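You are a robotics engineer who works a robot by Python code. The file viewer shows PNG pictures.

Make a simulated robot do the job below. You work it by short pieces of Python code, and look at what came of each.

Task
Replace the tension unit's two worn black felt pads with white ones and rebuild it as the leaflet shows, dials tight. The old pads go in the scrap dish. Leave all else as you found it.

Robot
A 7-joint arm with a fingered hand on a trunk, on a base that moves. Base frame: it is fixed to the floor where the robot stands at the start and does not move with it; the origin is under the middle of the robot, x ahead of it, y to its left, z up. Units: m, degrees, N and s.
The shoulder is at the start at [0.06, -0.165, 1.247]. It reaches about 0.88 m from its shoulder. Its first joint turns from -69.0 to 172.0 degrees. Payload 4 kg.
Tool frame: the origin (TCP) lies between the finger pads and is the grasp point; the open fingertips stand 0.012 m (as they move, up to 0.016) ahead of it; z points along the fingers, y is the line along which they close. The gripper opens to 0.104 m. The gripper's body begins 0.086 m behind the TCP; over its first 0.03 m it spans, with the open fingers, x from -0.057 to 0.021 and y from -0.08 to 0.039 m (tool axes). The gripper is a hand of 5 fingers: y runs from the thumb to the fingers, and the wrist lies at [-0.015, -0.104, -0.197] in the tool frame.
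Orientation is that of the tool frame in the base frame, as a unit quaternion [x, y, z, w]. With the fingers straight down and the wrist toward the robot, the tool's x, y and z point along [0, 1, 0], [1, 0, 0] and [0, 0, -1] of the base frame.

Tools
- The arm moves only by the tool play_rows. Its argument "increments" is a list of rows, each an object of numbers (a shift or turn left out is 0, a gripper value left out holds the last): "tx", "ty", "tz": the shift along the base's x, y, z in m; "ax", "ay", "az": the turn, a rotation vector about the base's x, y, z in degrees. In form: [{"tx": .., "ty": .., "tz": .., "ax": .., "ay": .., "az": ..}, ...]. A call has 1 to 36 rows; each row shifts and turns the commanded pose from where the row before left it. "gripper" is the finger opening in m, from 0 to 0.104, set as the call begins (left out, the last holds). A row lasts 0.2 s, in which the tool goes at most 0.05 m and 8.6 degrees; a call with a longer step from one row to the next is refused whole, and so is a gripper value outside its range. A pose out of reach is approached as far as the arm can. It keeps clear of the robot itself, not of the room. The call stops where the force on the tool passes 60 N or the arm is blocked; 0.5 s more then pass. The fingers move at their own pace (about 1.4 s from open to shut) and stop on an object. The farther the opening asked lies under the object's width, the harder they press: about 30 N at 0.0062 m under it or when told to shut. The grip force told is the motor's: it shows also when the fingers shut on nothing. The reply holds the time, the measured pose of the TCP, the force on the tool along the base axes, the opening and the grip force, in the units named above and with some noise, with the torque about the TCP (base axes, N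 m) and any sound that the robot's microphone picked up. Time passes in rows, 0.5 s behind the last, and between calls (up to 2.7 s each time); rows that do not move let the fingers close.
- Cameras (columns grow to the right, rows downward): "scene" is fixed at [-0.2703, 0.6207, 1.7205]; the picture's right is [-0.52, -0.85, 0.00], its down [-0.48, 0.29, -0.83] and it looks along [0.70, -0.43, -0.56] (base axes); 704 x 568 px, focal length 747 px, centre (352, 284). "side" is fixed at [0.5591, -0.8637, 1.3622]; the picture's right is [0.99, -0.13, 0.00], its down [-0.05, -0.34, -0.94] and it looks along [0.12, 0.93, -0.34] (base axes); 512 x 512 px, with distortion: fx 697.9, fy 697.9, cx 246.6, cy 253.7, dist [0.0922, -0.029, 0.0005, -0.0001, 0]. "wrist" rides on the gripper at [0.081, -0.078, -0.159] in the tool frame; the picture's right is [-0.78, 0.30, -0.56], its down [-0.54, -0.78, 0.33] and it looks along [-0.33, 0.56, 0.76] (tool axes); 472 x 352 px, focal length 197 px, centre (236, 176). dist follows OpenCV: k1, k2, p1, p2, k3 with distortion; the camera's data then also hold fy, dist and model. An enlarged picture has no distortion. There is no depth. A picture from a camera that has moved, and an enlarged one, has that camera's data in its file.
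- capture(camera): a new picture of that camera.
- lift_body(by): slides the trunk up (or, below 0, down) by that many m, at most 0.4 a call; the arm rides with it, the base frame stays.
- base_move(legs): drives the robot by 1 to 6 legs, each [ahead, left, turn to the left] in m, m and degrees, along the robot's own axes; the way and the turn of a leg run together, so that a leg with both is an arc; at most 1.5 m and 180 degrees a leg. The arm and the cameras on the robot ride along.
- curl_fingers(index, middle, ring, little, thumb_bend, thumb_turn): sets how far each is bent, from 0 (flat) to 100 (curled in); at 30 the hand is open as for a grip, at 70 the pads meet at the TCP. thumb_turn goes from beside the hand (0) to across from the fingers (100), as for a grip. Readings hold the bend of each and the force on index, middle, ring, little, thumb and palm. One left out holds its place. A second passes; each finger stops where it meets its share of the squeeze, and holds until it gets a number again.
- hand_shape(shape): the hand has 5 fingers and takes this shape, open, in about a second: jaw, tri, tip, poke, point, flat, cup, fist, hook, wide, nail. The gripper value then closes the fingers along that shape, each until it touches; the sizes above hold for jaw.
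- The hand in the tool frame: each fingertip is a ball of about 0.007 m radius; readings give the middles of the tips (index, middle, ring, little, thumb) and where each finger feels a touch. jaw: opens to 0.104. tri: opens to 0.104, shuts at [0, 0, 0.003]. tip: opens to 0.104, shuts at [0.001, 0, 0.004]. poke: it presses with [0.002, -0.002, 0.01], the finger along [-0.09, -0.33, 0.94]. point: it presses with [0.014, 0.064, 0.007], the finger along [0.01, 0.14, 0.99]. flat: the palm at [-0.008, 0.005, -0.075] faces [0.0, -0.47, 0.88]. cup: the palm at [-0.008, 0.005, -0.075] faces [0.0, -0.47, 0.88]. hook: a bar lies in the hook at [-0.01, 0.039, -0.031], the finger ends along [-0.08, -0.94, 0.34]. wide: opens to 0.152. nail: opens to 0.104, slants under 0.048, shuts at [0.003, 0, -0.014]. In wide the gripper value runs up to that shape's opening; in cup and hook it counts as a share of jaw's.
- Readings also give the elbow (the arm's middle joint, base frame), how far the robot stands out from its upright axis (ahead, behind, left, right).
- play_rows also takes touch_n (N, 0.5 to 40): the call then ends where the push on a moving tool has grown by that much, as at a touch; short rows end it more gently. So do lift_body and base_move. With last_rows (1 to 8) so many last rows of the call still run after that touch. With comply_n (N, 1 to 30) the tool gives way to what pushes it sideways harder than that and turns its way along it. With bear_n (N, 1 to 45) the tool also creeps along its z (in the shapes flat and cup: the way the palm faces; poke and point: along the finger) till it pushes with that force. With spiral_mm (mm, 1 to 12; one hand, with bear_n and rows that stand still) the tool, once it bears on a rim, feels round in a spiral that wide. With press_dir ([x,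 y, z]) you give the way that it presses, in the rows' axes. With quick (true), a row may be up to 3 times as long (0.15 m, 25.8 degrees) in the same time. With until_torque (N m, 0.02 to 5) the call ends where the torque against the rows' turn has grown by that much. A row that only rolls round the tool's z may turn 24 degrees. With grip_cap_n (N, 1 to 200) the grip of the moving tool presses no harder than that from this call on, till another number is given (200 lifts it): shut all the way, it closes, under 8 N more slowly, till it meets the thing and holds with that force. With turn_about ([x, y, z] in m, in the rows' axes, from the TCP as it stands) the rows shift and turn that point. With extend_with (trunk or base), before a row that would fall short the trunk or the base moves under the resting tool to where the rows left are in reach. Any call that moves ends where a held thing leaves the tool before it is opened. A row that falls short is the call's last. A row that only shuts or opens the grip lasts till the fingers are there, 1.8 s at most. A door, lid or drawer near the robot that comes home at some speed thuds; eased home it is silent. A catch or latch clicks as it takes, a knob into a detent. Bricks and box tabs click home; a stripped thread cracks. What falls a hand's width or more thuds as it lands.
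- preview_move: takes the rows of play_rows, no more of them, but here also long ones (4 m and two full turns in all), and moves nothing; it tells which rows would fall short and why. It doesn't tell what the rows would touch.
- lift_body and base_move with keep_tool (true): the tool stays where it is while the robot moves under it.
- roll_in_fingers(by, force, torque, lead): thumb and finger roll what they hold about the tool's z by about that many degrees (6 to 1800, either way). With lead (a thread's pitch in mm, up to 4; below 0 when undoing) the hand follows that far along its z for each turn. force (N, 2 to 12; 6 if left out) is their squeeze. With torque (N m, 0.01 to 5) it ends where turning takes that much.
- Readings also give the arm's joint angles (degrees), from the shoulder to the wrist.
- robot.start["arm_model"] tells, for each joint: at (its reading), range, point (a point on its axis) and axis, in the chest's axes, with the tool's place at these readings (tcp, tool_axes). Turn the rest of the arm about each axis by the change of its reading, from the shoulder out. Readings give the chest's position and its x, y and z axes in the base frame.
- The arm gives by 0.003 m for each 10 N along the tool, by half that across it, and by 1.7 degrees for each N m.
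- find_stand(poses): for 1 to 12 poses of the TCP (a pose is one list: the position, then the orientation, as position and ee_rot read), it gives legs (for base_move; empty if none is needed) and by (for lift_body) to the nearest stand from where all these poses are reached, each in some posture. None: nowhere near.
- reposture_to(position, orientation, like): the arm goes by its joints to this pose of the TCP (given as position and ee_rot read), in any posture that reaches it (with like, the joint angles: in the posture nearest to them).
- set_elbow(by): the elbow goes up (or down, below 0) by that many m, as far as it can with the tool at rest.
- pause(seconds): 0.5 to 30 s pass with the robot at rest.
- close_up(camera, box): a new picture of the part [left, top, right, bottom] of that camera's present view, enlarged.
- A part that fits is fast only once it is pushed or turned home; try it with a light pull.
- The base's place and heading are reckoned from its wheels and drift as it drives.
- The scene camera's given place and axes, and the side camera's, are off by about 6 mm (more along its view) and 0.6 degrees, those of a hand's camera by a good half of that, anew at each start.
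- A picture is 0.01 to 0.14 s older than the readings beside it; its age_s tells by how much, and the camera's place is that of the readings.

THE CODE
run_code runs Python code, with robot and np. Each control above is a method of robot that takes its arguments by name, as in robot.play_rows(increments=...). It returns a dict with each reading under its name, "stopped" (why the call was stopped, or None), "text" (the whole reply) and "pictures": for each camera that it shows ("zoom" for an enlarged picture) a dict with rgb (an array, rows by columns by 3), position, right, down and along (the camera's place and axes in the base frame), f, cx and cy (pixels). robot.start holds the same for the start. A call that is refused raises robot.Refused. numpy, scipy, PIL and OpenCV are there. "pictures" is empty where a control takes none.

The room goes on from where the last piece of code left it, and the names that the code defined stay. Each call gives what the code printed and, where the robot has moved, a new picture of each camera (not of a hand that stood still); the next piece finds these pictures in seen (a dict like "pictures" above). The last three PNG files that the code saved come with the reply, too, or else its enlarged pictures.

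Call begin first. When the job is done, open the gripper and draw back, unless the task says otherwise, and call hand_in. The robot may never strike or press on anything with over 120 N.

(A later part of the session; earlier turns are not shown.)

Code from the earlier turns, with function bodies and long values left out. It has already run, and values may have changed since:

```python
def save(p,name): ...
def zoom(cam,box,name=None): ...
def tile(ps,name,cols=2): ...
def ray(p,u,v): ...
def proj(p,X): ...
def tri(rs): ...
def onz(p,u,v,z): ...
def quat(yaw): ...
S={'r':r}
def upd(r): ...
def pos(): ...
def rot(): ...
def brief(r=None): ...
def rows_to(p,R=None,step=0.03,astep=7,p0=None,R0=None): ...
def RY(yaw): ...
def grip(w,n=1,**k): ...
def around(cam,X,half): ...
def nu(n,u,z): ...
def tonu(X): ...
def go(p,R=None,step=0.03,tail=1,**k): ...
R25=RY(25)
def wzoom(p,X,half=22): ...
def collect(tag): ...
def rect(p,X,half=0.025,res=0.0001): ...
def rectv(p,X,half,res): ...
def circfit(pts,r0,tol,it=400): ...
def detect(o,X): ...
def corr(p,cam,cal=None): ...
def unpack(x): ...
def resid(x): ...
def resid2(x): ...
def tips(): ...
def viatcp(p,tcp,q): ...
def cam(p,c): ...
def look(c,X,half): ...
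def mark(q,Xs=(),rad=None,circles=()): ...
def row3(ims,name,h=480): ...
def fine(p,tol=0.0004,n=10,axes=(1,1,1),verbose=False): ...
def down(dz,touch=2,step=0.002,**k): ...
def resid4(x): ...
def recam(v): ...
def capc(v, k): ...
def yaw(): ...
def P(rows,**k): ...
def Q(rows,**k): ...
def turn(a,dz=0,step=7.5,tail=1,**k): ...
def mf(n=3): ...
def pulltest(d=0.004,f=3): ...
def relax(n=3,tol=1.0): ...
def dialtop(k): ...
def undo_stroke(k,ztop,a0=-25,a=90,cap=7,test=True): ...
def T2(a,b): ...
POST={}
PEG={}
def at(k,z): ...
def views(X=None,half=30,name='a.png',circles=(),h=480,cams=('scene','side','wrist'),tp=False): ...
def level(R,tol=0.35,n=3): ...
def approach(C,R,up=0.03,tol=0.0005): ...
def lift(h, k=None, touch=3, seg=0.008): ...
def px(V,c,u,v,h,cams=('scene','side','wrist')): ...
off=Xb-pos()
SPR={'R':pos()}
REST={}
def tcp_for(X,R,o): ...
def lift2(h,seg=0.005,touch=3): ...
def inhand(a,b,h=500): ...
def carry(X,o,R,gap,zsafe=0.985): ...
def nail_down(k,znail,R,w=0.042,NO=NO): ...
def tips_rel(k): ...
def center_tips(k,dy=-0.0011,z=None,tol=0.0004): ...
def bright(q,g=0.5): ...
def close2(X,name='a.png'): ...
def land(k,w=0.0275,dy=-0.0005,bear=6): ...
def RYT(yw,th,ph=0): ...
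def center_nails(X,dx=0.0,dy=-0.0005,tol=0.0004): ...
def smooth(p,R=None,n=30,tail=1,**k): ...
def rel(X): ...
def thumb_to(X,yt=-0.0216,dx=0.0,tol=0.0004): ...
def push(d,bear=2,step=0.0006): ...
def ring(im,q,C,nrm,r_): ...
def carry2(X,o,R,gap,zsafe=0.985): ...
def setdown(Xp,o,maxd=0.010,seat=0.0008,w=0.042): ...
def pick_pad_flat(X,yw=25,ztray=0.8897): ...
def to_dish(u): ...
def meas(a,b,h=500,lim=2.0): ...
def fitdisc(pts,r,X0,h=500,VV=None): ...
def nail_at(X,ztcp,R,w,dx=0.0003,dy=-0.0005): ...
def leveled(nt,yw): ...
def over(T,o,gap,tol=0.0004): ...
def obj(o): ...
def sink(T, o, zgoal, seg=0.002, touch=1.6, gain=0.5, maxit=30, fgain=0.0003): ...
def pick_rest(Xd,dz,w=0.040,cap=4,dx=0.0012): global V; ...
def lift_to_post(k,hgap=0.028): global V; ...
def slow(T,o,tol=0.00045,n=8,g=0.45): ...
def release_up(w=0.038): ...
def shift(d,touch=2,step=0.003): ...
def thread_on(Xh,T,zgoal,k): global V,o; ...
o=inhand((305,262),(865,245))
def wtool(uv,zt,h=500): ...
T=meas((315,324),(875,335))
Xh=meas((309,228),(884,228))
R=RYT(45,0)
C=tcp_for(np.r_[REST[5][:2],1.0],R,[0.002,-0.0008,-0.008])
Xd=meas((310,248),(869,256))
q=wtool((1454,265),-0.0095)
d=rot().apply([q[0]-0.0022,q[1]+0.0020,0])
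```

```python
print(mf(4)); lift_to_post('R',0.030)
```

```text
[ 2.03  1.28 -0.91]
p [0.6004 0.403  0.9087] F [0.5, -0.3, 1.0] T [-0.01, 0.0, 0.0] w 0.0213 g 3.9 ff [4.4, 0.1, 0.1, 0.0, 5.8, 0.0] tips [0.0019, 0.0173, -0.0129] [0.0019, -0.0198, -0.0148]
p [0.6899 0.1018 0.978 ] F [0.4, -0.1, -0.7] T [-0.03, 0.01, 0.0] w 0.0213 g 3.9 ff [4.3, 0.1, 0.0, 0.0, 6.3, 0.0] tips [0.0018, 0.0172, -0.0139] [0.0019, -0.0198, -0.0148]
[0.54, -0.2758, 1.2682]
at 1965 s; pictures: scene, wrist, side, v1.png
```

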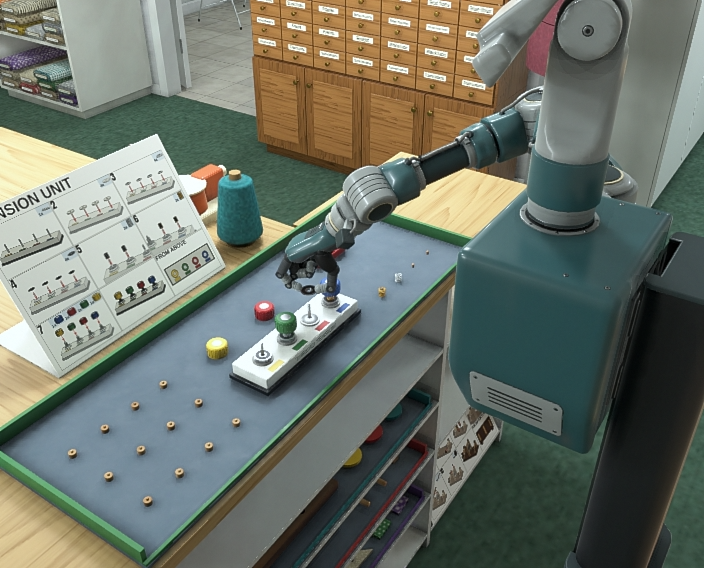

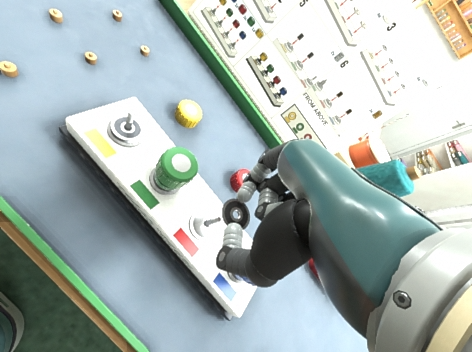

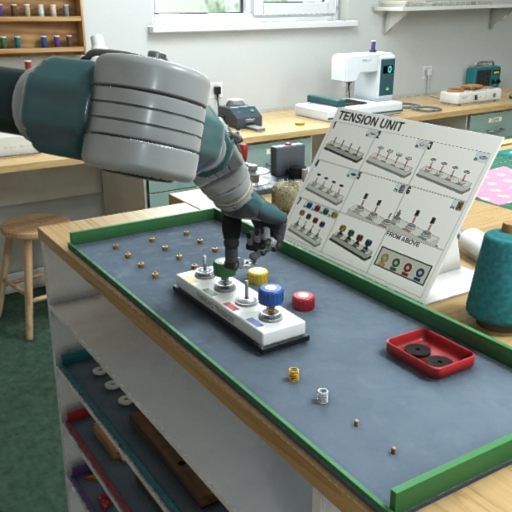

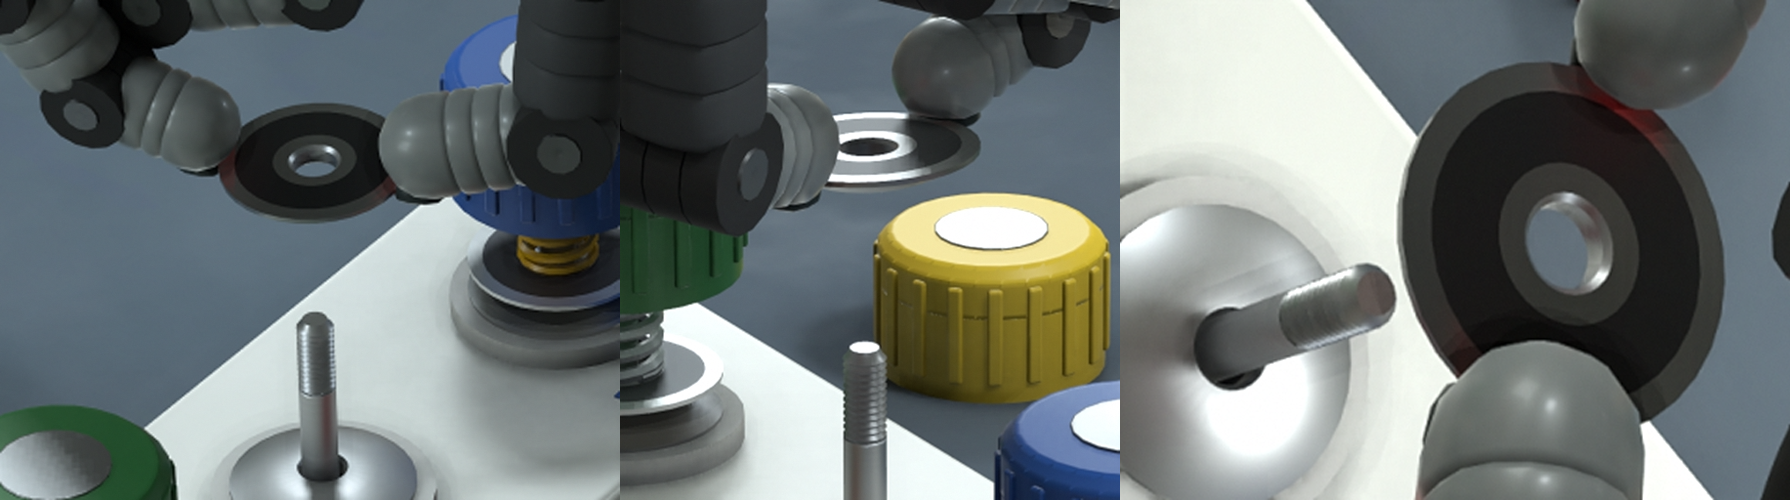

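```python
c,n=fitdisc({'scene':[(221,175),(240,202),(275,216),(310,219),(355,213),(392,195),(250,121),(285,106),(325,102),(370,110)],
 'wrist':[(1402,230),(1418,140),(1470,80),(1540,61),(1425,325),(1460,378),(1725,270),(1712,360),(1670,410),(1700,170)],
 'side':[(980,143),(960,166),(920,178),(870,182),(835,182),(860,113),(900,112)]},0.015,pos()+[0,0,0.010])
T=meas((316,318),(865,347)); POST['R']=T
Xh=meas((314,162),(869,146)); print((Xh-T)*1000)
shift(T+[0,0,0.0060]-Xh)
V=views(T+[0,0,0.003],18,'v1.png',h=500)
```

```text
centre [0.6867 0.102  0.9884] tool [  2.42  -2.07 -10.42] n [-0.04   0.05   0.998] tilt 3.7 n tool [ 0.062  0.01  -0.998] rms 0.12 wshift [-0.1  -0.82]
X [0.6864 0.1036 0.9593] err 0.03
X [0.6868 0.1024 0.9883] err 0.18
[ 0.3787 -1.1296 29.0515]
at 1968 s; pictures: scene, wrist, side, v1.png
```

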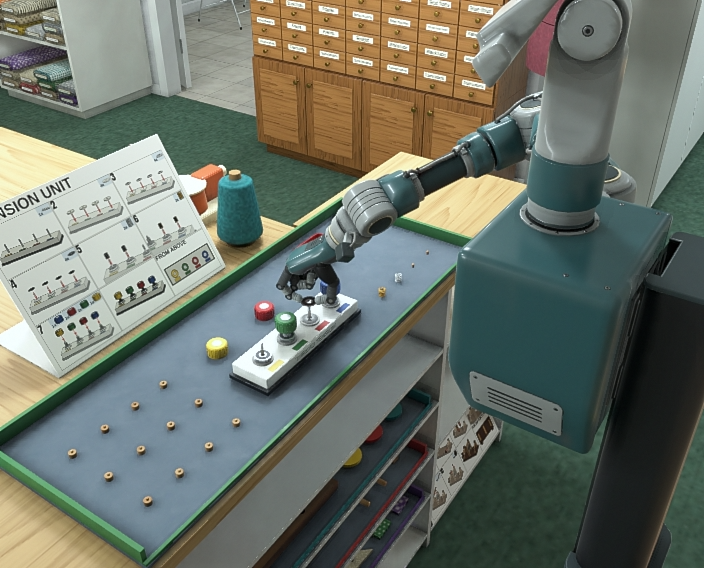

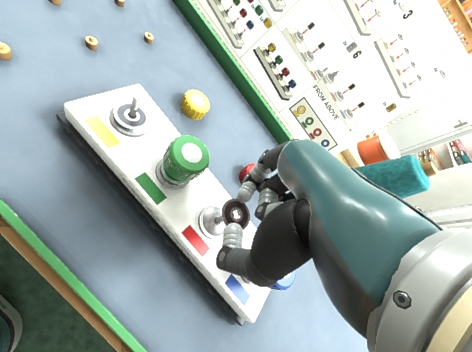

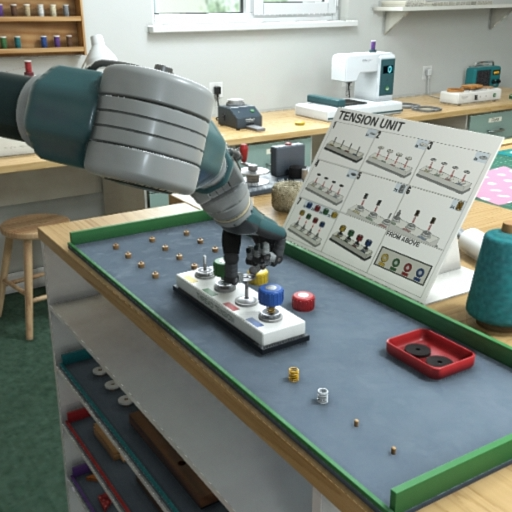

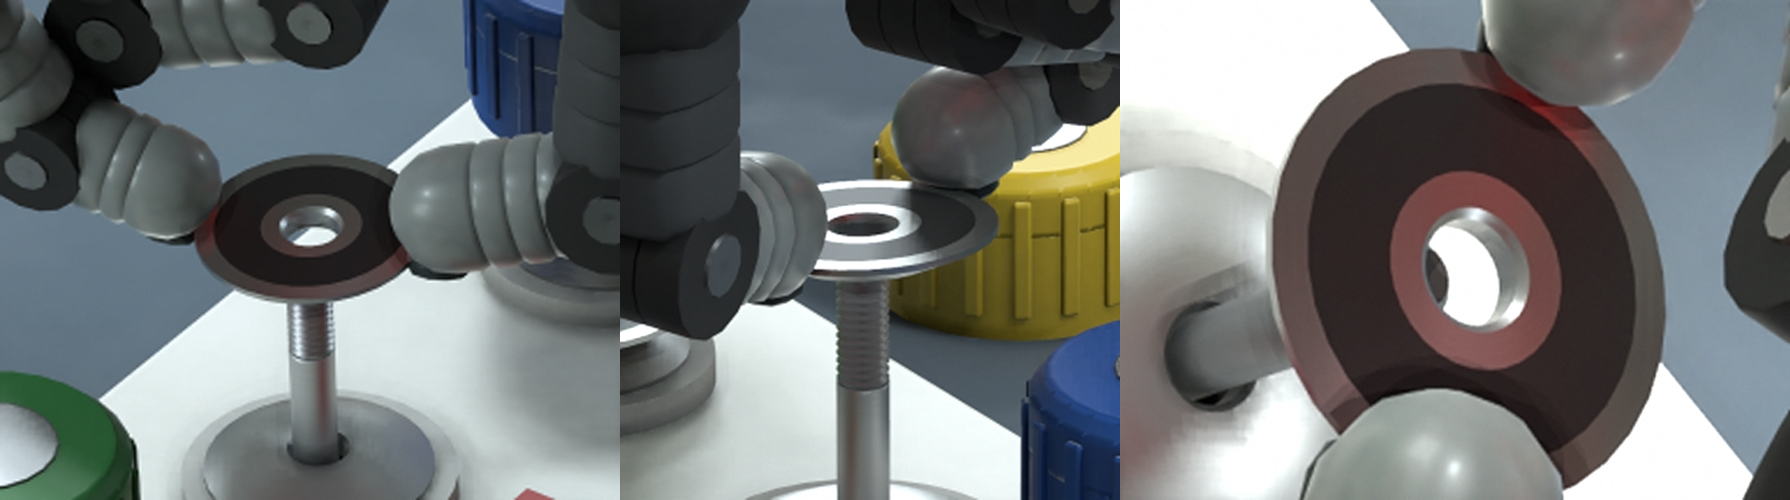

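```python
Xh=meas((311,227),(864,224))
thread_on(Xh,T,0.9348,'R')
```

```text
X [0.6864 0.1033 0.965 ] err 0.1
offset [ 0.01 -0.33  5.71]
[-0.8  1.1  3.7] [-0.1  0.1 -0.1]  | [0.3 2.2 3.7] [-0.   0.3  0.2]  | [-0.8  1.5  0.7] [-0.6 -0.1  0. ]  | [-1.4  0.9 -1.9] [-0.3 -0.3 -0.2]  | [-1.4  1.2 -4.8] [-0.2  0.1  0.3]  | True
p [0.6883 0.1038 0.9433] F [-0.2, 0.2, -0.5] T [0.03, -0.01, 0.0] w 0.0209 g 4.5 ff [3.8, 0.0, 0.0, 0.1, 6.5, 0.0] tips [0.0036, 0.017, -0.0132] [0.0019, -0.0198, -0.0148]
[-1.1  2.3 -8.5] [-0.   0.2  0. ]  | [ -0.1   1.  -12.9] [ 0.  -0.4 -0.1]  | [ -1.1   1.3 -16.6] [-0.3  0.4 -0.3]  | [ -1.1   1.2 -19.5] [ 0.9 -0.7  0.5]  | [ -0.9   1.1 -24.5] [0.3 0.  0.8]  | True
p [0.6891 0.1035 0.9236] F [0.8, -0.1, 0.6] T [0.03, 0.01, -0.01] w 0.0197 g 3.6 ff [4.9, 0.1, 0.0, 0.0, 6.8, 0.0] tips [0.0036, 0.017, -0.0132] [0.0034, -0.0201, -0.0158]
[[0.002, 0.0135, -0.0077], None, None, None, [0.0006, -0.0143, -0.0081]] [0.6859 0.1044 0.9348]
at 1988 s; pictures: scene, wrist, side, v0.png, v1.png
```

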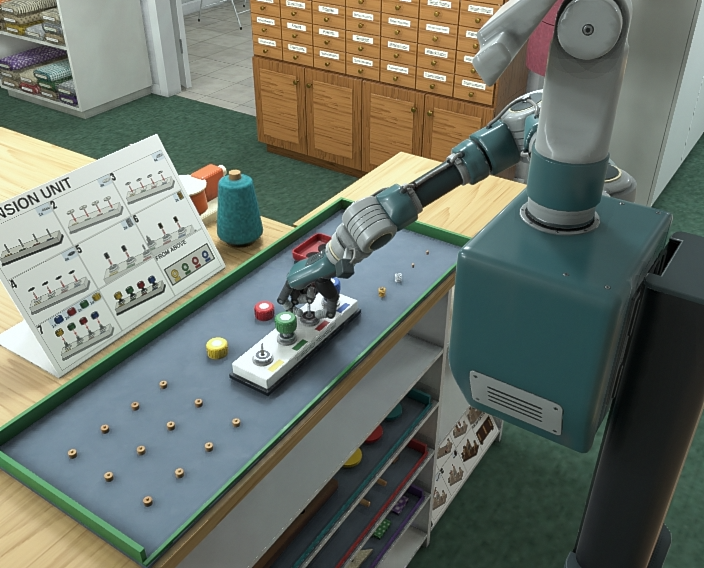

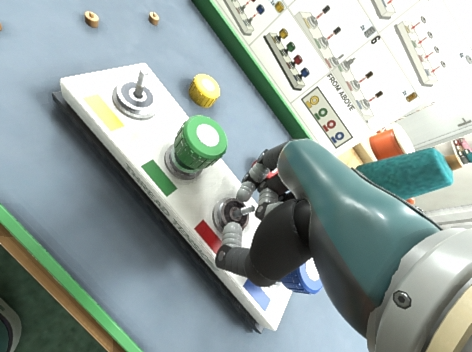

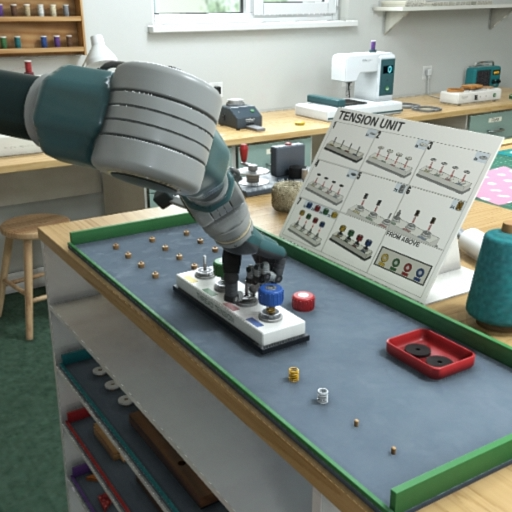

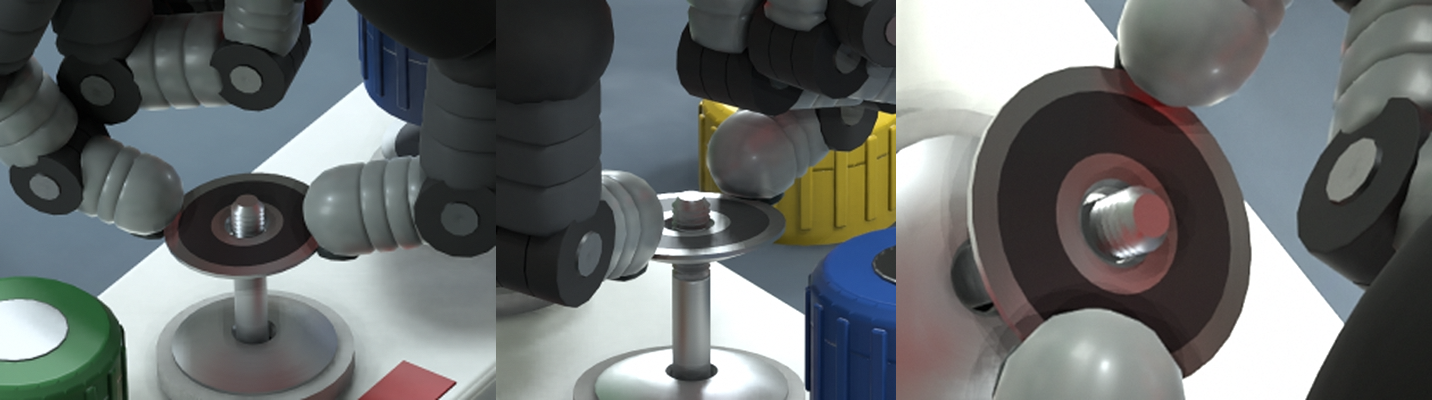

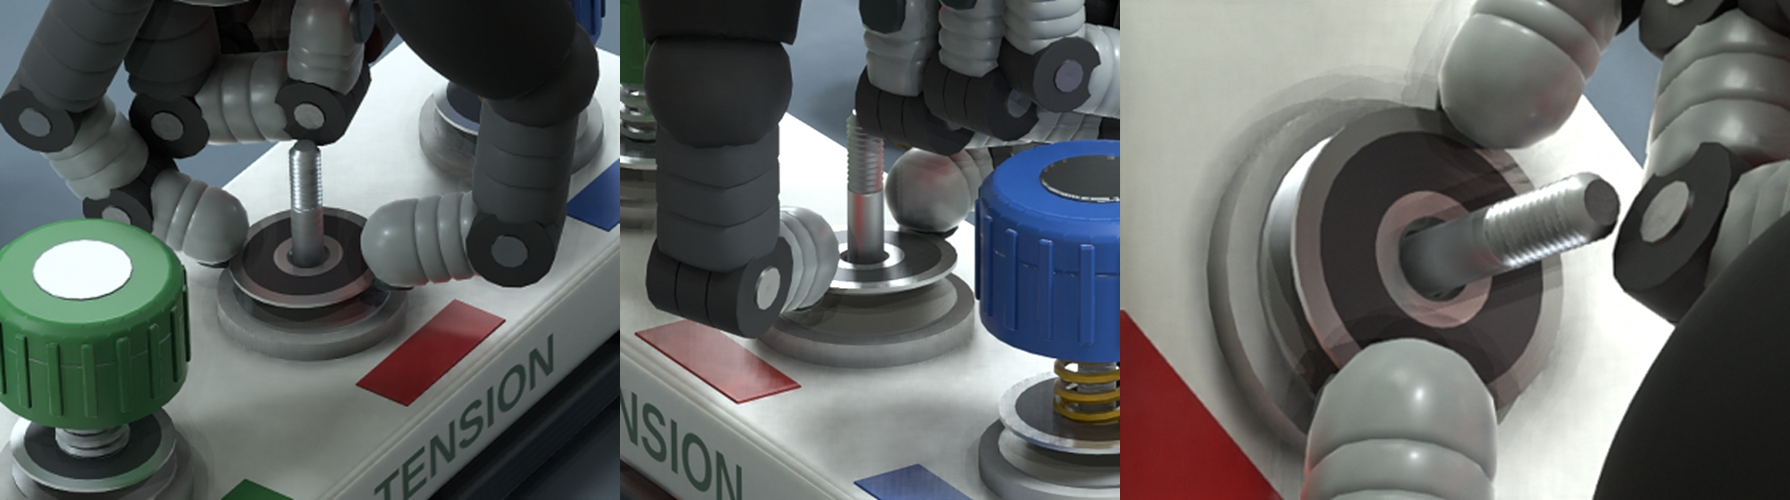

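```python
release_up(0.039)
smooth(np.r_[pos()[:2],1.02],n=5)
upd(robot.hand_shape(shape='tip')); grip(0.03,2)
print(SPR, PEG, off)
smooth(np.r_[PEG[1][:2],1.02],R25,n=24,tail=0); smooth(np.r_[PEG[1][:2],0.955],R25,n=12); print(S['r']['elbow'],S['r']['fingertips'])
Vy=views(at('R',0.935),24,'v2.png',h=450,cams=('scene','side'))
V=views(PEG[1],20,'v1.png',h=500)
```

```text
p [0.689  0.1035 0.9233] F [-0.8, 0.5, 0.1] T [0.0, 0.0, 0.02] w 0.0385 g 0.0 ff [0.1, 0.0, 0.0, 0.0, 0.1, 0.0] tips [0.0017, 0.0268, -0.0141] [0.0015, -0.027, -0.0151]
{'R': array([ 0.7237, -0.0792,  0.9026]), 'Y': array([ 0.7468, -0.1341,  0.9021])} {0: array([ 0.7224, -0.078 ,  0.8972]), 1: array([ 0.7469, -0.1347,  0.8974])} [-0.0011  0.0001 -0.013 ]
[0.4241, -0.3774, 1.2753] [[-0.0001, 0.0219, 0.0045], [-0.0095, -0.0043, -0.0474], [-0.0247, -0.0075, -0.0561], [-0.0373, -0.0079, -0.0619], [0.0003, -0.0222, 0.0027]]
at 2006 s; pictures: scene, wrist, side, v2.png, v1.png
```

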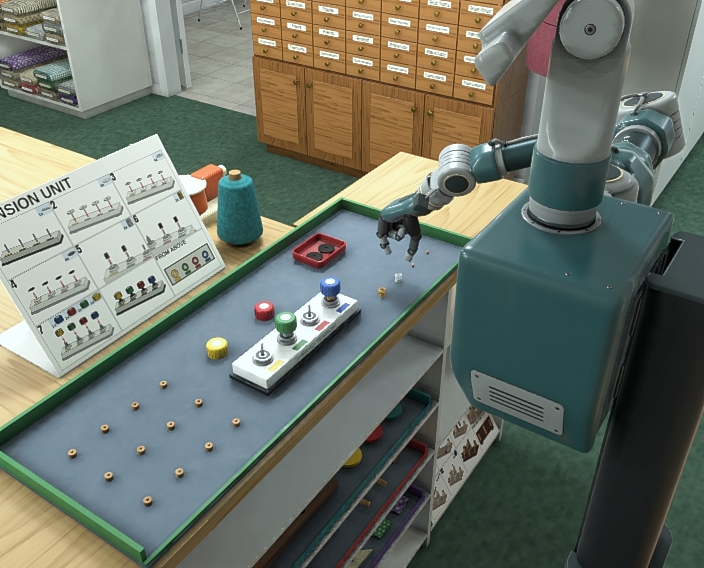

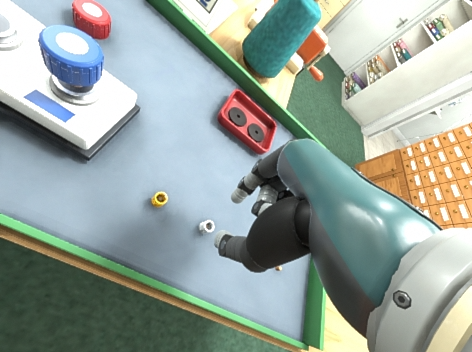

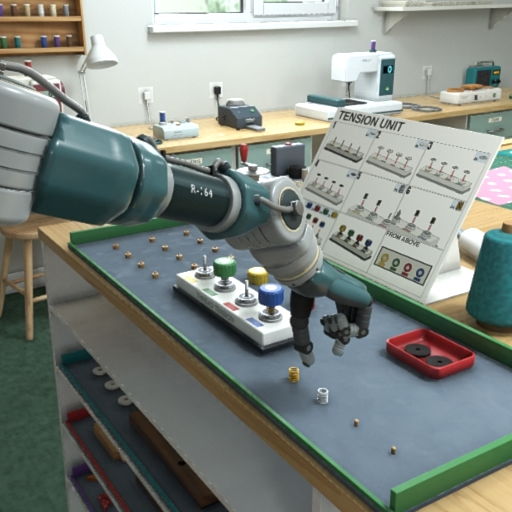

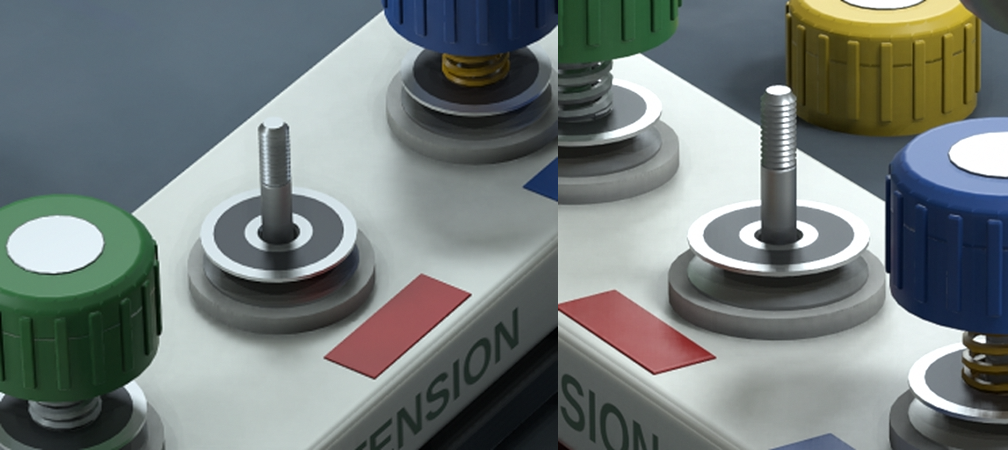

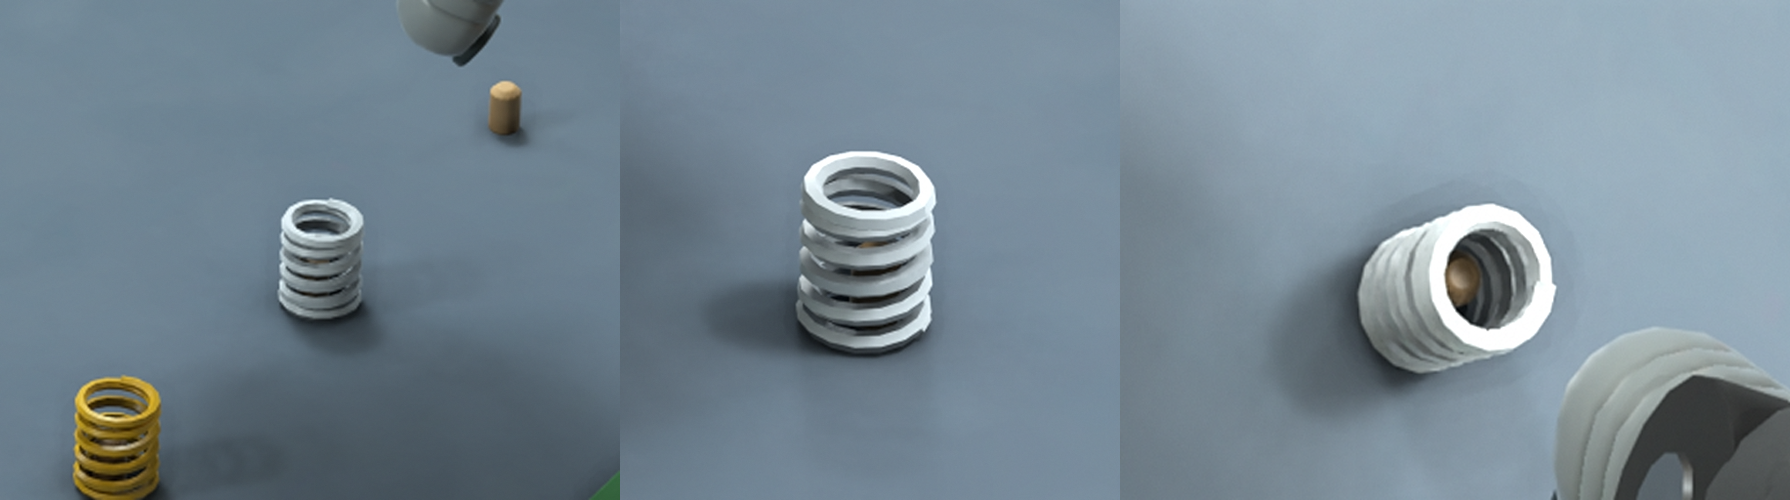

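```python
Xs=meas((322,219),(868,184))
def tip_at(X,ztcp,R,xy=(0.001,0.0)):
    C=tcp_for(np.r_[X[:2],ztcp],R,[xy[0],xy[1],0]); 
    smooth(C+[0,0,0.022],R,n=8); level(R); fine(C+[0,0,0.022],tol=0.0008,n=4)
    r=down(pos()[2]-ztcp,2.5,0.002); P([{}])
    print('pos err',((pos()-C)*1000).round(1), r['stopped'])
    return not r['stopped']
ok=tip_at(Xs,0.9028,R25)
V=views(Xs-[0,0,0.005],20,'v1.png',h=500); print(rel(Xs))
```

```text
X [ 0.7456 -0.1352  0.905 ] err 0.38
pos err [-1.4  0.2  0.4] None
[array([-0.3, 20.7,  6.3]), array([  0.1, -23.4,   4.5])]
at 2014 s; pictures: scene, wrist, side, v1.png
```

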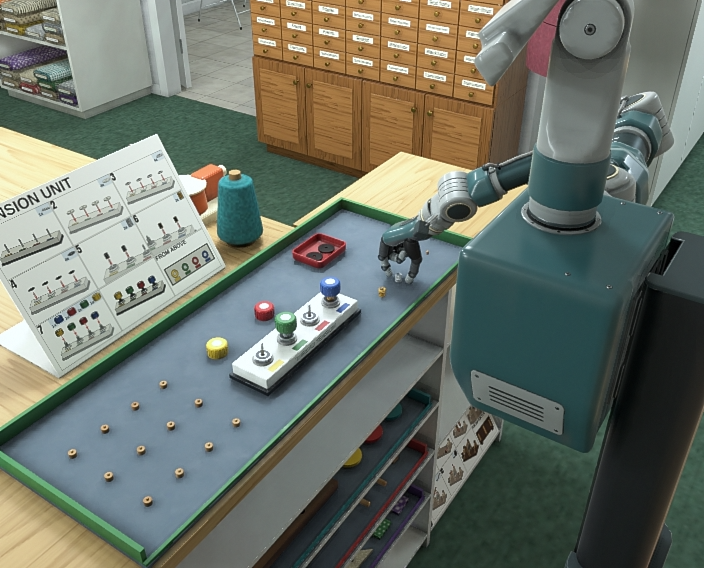

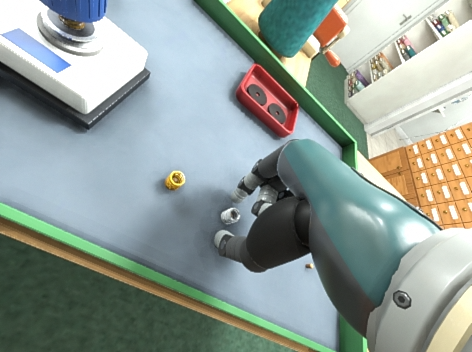

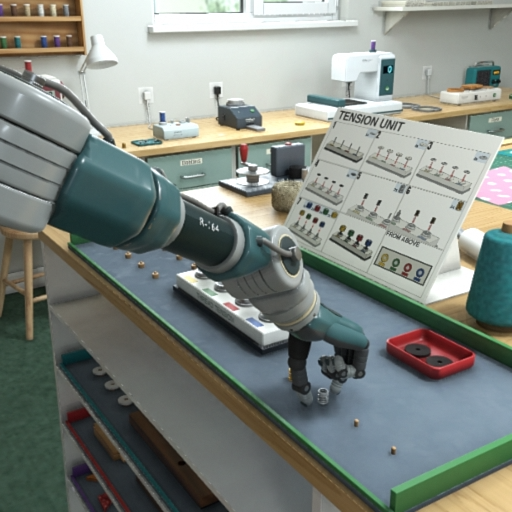

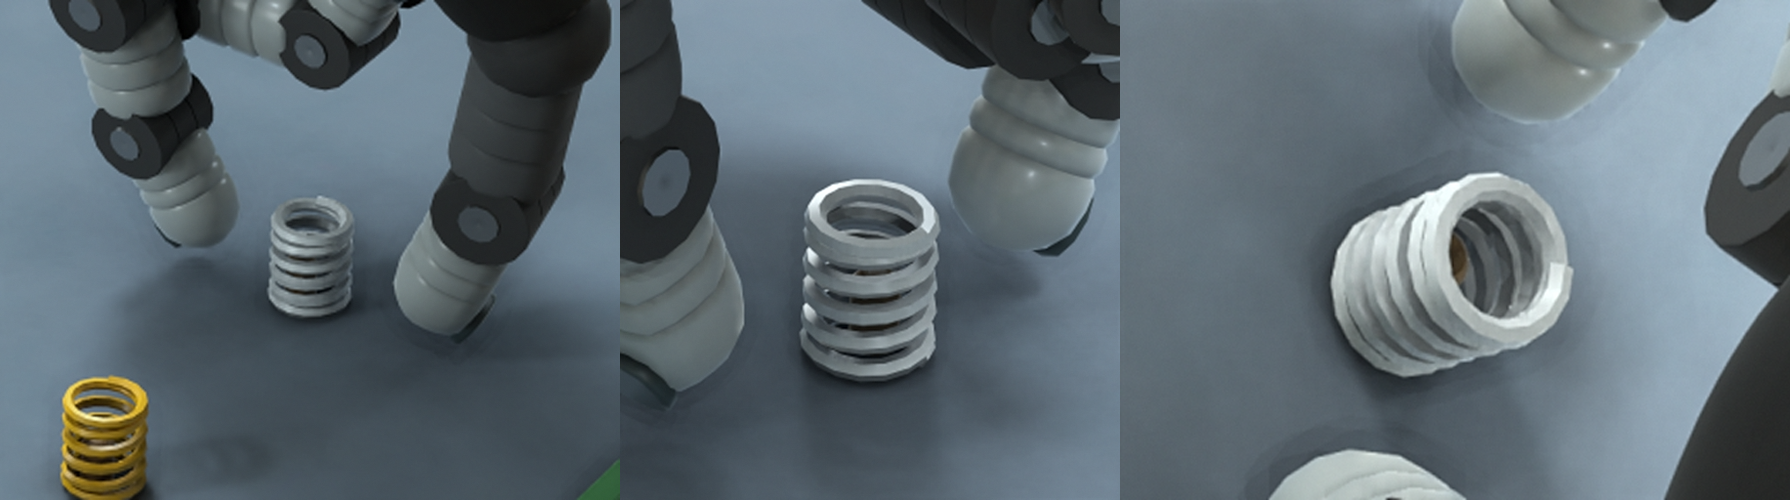

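```python
q=wtool((1503,257),-0.002)
y=rot().apply([0,1,0]); P([{'tx':y[0]*0.0004,'ty':y[1]*0.0004}]*2+[{}])
r=P([{}]*10,gripper=0.0,grip_cap_n=5); brief(); print(S['r'].get('touch'))
V=views(Xs-[0,0,0.005],20,'v0.png',h=400)
P([{'tz':0.0015}]*8+[{'tz':0.004}]*3+[{}]); brief()
V=views(pos()-[0,0,0.005],18,'v1.png',h=500)
```

```text
wrist tool [-0.87  0.53 -2.  ]
p [ 0.7453 -0.1351  0.903 ] F [0.8, 0.2, 0.7] T [0.02, 0.01, 0.0] w 0.0063 g 5.2 ff [6.5, 0.0, 0.0, 0.0, 5.3, 0.1] tips [0.0006, 0.0109, 0.0039] [0.0, -0.012, 0.0032]
[[0.0004, 0.0054, 0.0036], None, None, None, [-0.0002, -0.0056, 0.0035]]
p [ 0.7453 -0.1354  0.9269] F [0.1, 0.0, 0.3] T [-0.04, -0.03, -0.02] w 0.0076 g 5.3 ff [5.4, 0.0, 0.1, 0.1, 5.2, 0.0] tips [0.0006, 0.0109, 0.0039] [0.0, -0.012, 0.0032]
at 2020 s; pictures: scene, wrist, side, v0.png, v1.png
```

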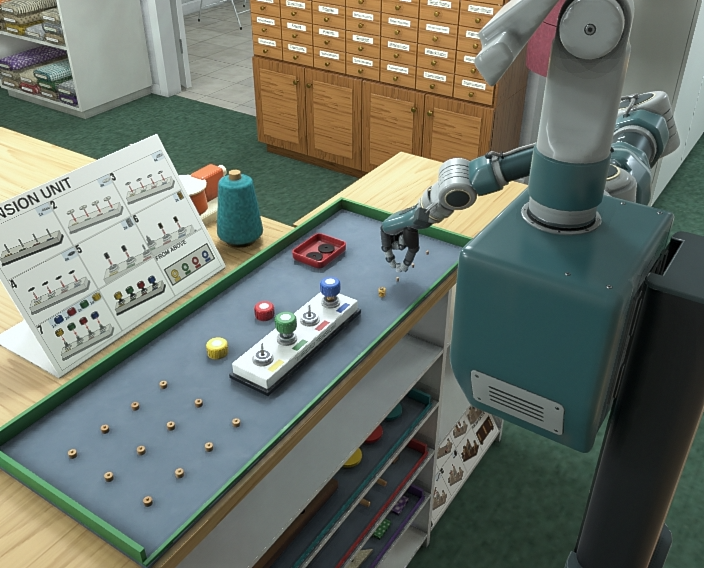

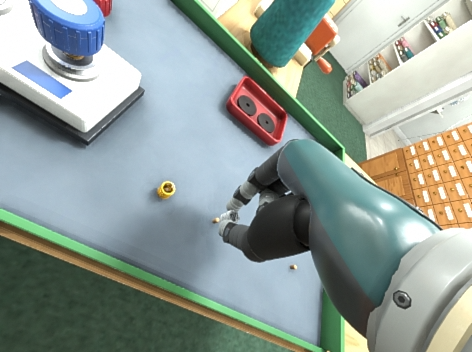

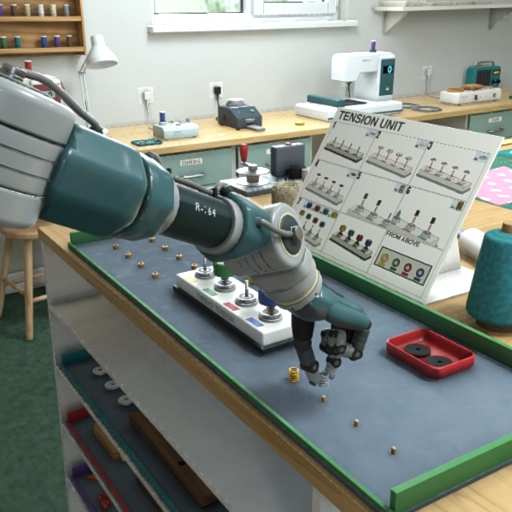

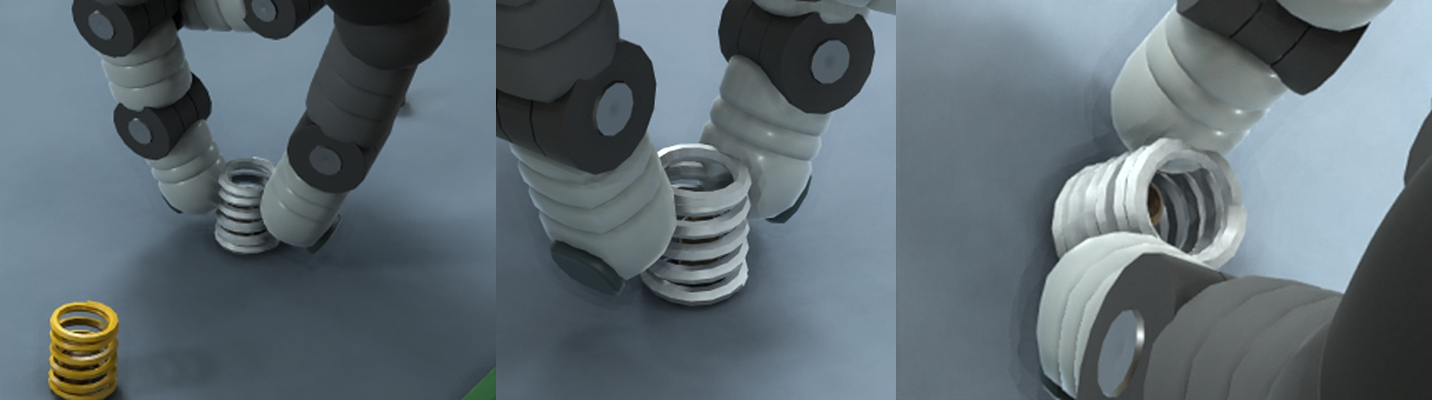

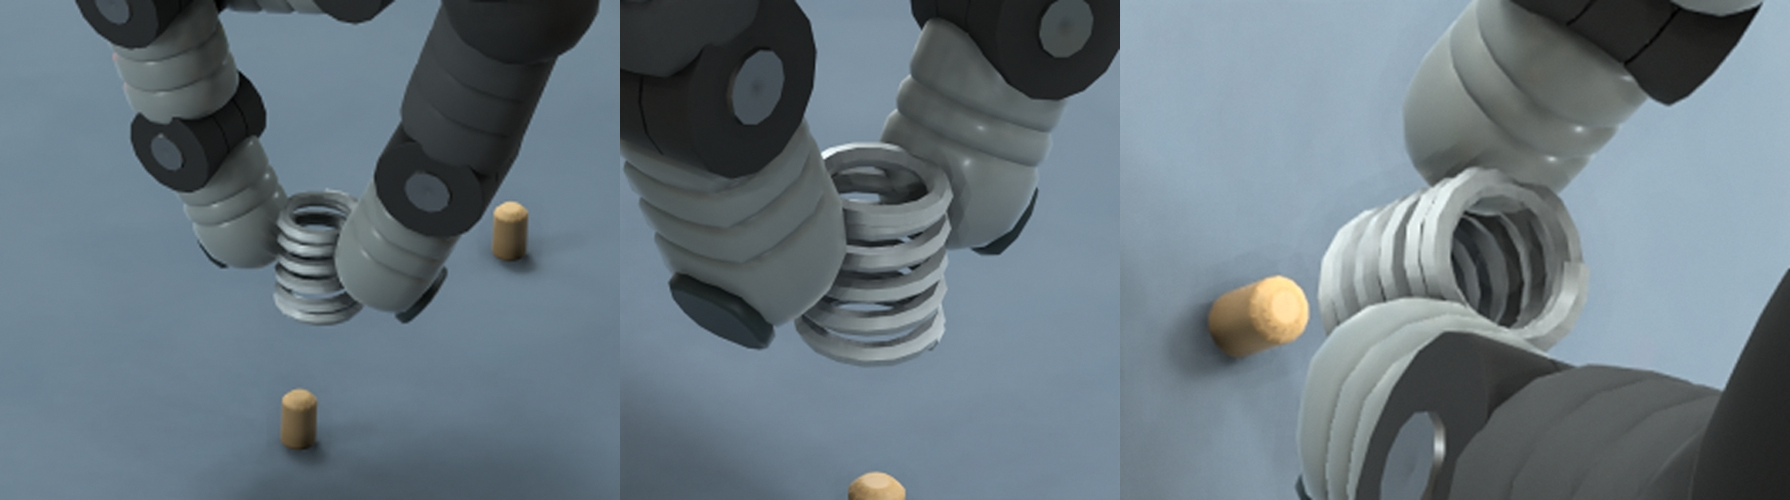

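```python
def spring_to(k):
    global V
    smooth(np.r_[pos()[:2],1.012],n=12,tail=0)
    C=tcp_for(POST[k]+[0,0,0.021],R25,[0.0003,0,0])
    smooth(np.r_[C[:2],1.012],R25,n=int(np.clip(np.linalg.norm(pos()[:2]-C[:2])/0.011,12,34)),tail=0)
    smooth(C,R25,n=10); level(R25); brief(); print(S['r']['elbow'])
    V=views(POST[k]+[0,0,0.010],18,'v1.png',h=500)
spring_to('Y')
```

```text
p [0.6348 0.2265 0.982 ] F [0.8, -0.7, -0.4] T [0.0, 0.03, 0.01] w 0.0069 g 4.6 ff [5.0, 0.1, 0.0, 0.0, 5.2, 0.0] tips [0.0006, 0.0109, 0.0039] [0.0, -0.012, 0.0032]
[0.5951, -0.1448, 1.2111]
at 2033 s; pictures: scene, wrist, side, v1.png
```

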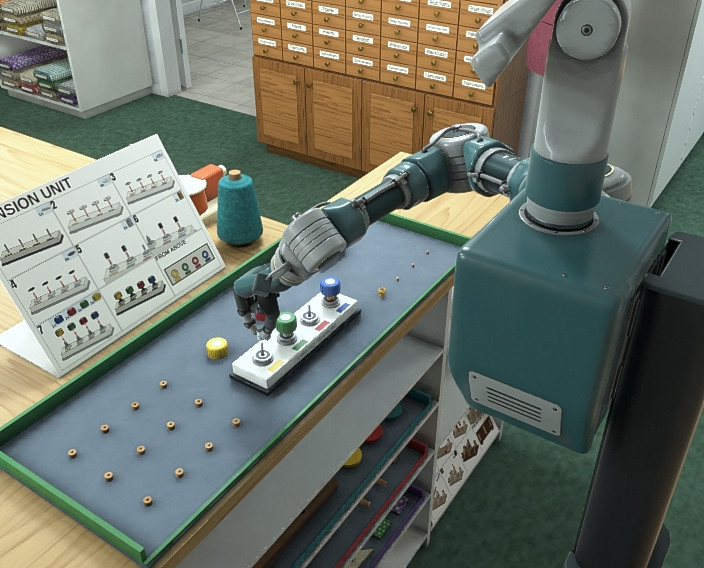

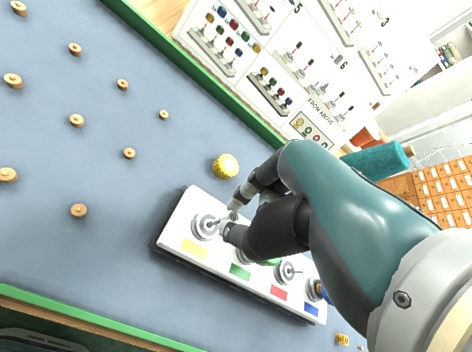

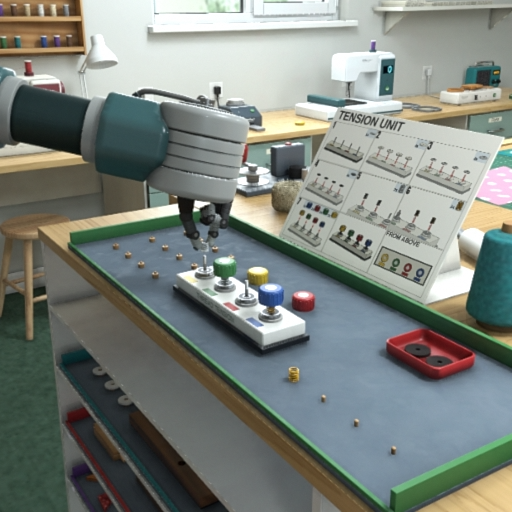

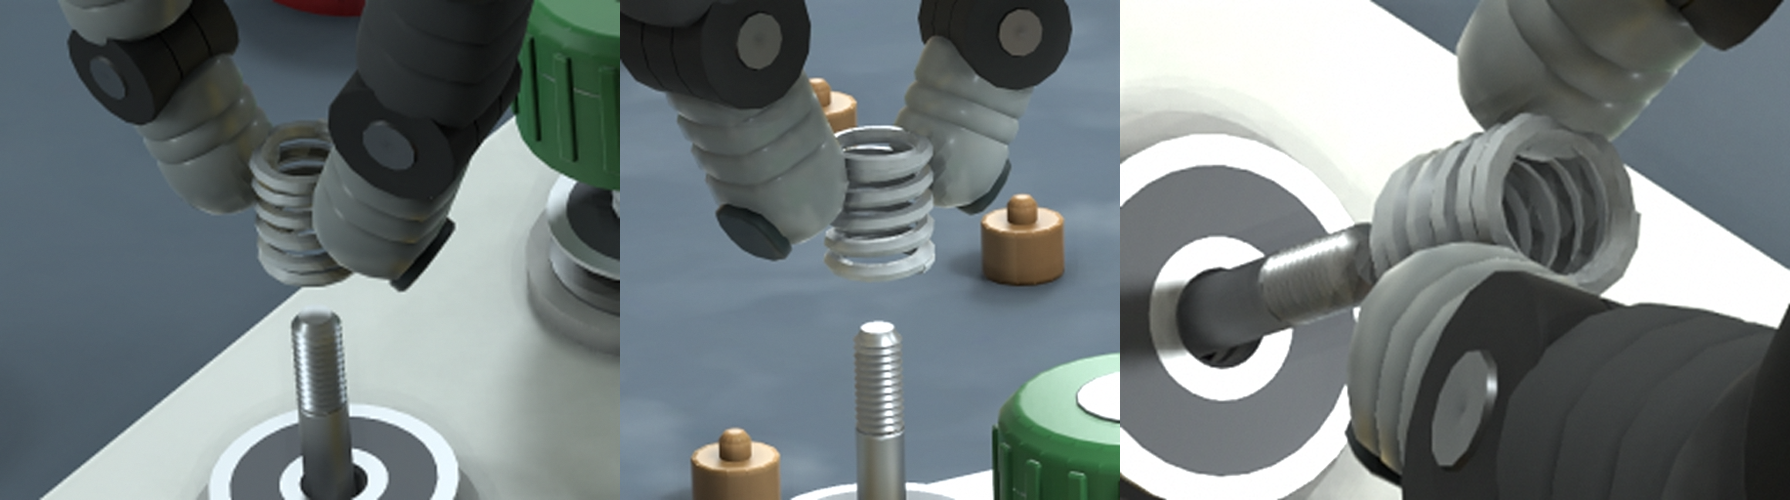

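```python
T=meas((316,318),(877,327)); POST['Y']=T
Xb=meas((309,254),(880,262),lim=3); print((Xb-T)*1000)
def spring_on(Xb,T,k):
    global V,o
    o=rot().inv().apply(Xb-pos()); e=T-Xb; assert np.linalg.norm(e[:2])<0.003
    shift([e[0]*0.8,e[1]*0.8,e[2]+0.0025])
    V=views(T+[0,0,0.005],18,'v2.png',h=400)
    ok=sink(T,o,T[2]-0.005,gain=0,fgain=0.0004); print(ok)
    if ok:
        ok=sink(T,o,0.9345,seg=0.004,gain=0.0,fgain=0.0004); print(ok)
    brief(); print(obj(o))
    V=views(at(k,0.942),22,'v1.png',h=500)
spring_on(Xb,T,'Y')
```

```text
X [0.6335 0.2247 0.9589] err 0.24
X [0.6342 0.2244 0.9675] err 0.38
[ 0.7251 -0.3491  8.6379]
[-1.1 -1.4  1. ] [ 0.2 -0.2 -0.2]  | [-2.2 -0.5 -2.3] [ 0.1  0.1 -0.4]  | [-0.3 -0.7 -4.8] [-0.1  0.5 -0.2]  | True
[-1.  -0.5 -8.9] [-0.  0.  0.]  | [ -0.5  -1.1 -12.9] [0.1 0.1 0.3]  | [  0.1   0.3 -15.2] [-0.   0.1 -0.1]  | [ -1.4  -1.7 -21.1] [-0.1 -0.3 -0.1]  | [  0.8  -2.4 -25. ] [-0.1  0.2 -0.4]  | True
p [0.6349 0.2244 0.9484] F [-0.5, -1.0, -0.1] T [-0.03, 0.0, 0.0] w 0.0061 g 5.4 ff [5.6, 0.0, 0.0, 0.1, 5.6, 0.0] tips [0.0011, 0.011, 0.0045] [0.0009, -0.0117, 0.0031]
[0.6343 0.2223 0.9339]
at 2050 s; pictures: scene, wrist, side, v2.png, v1.png
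```

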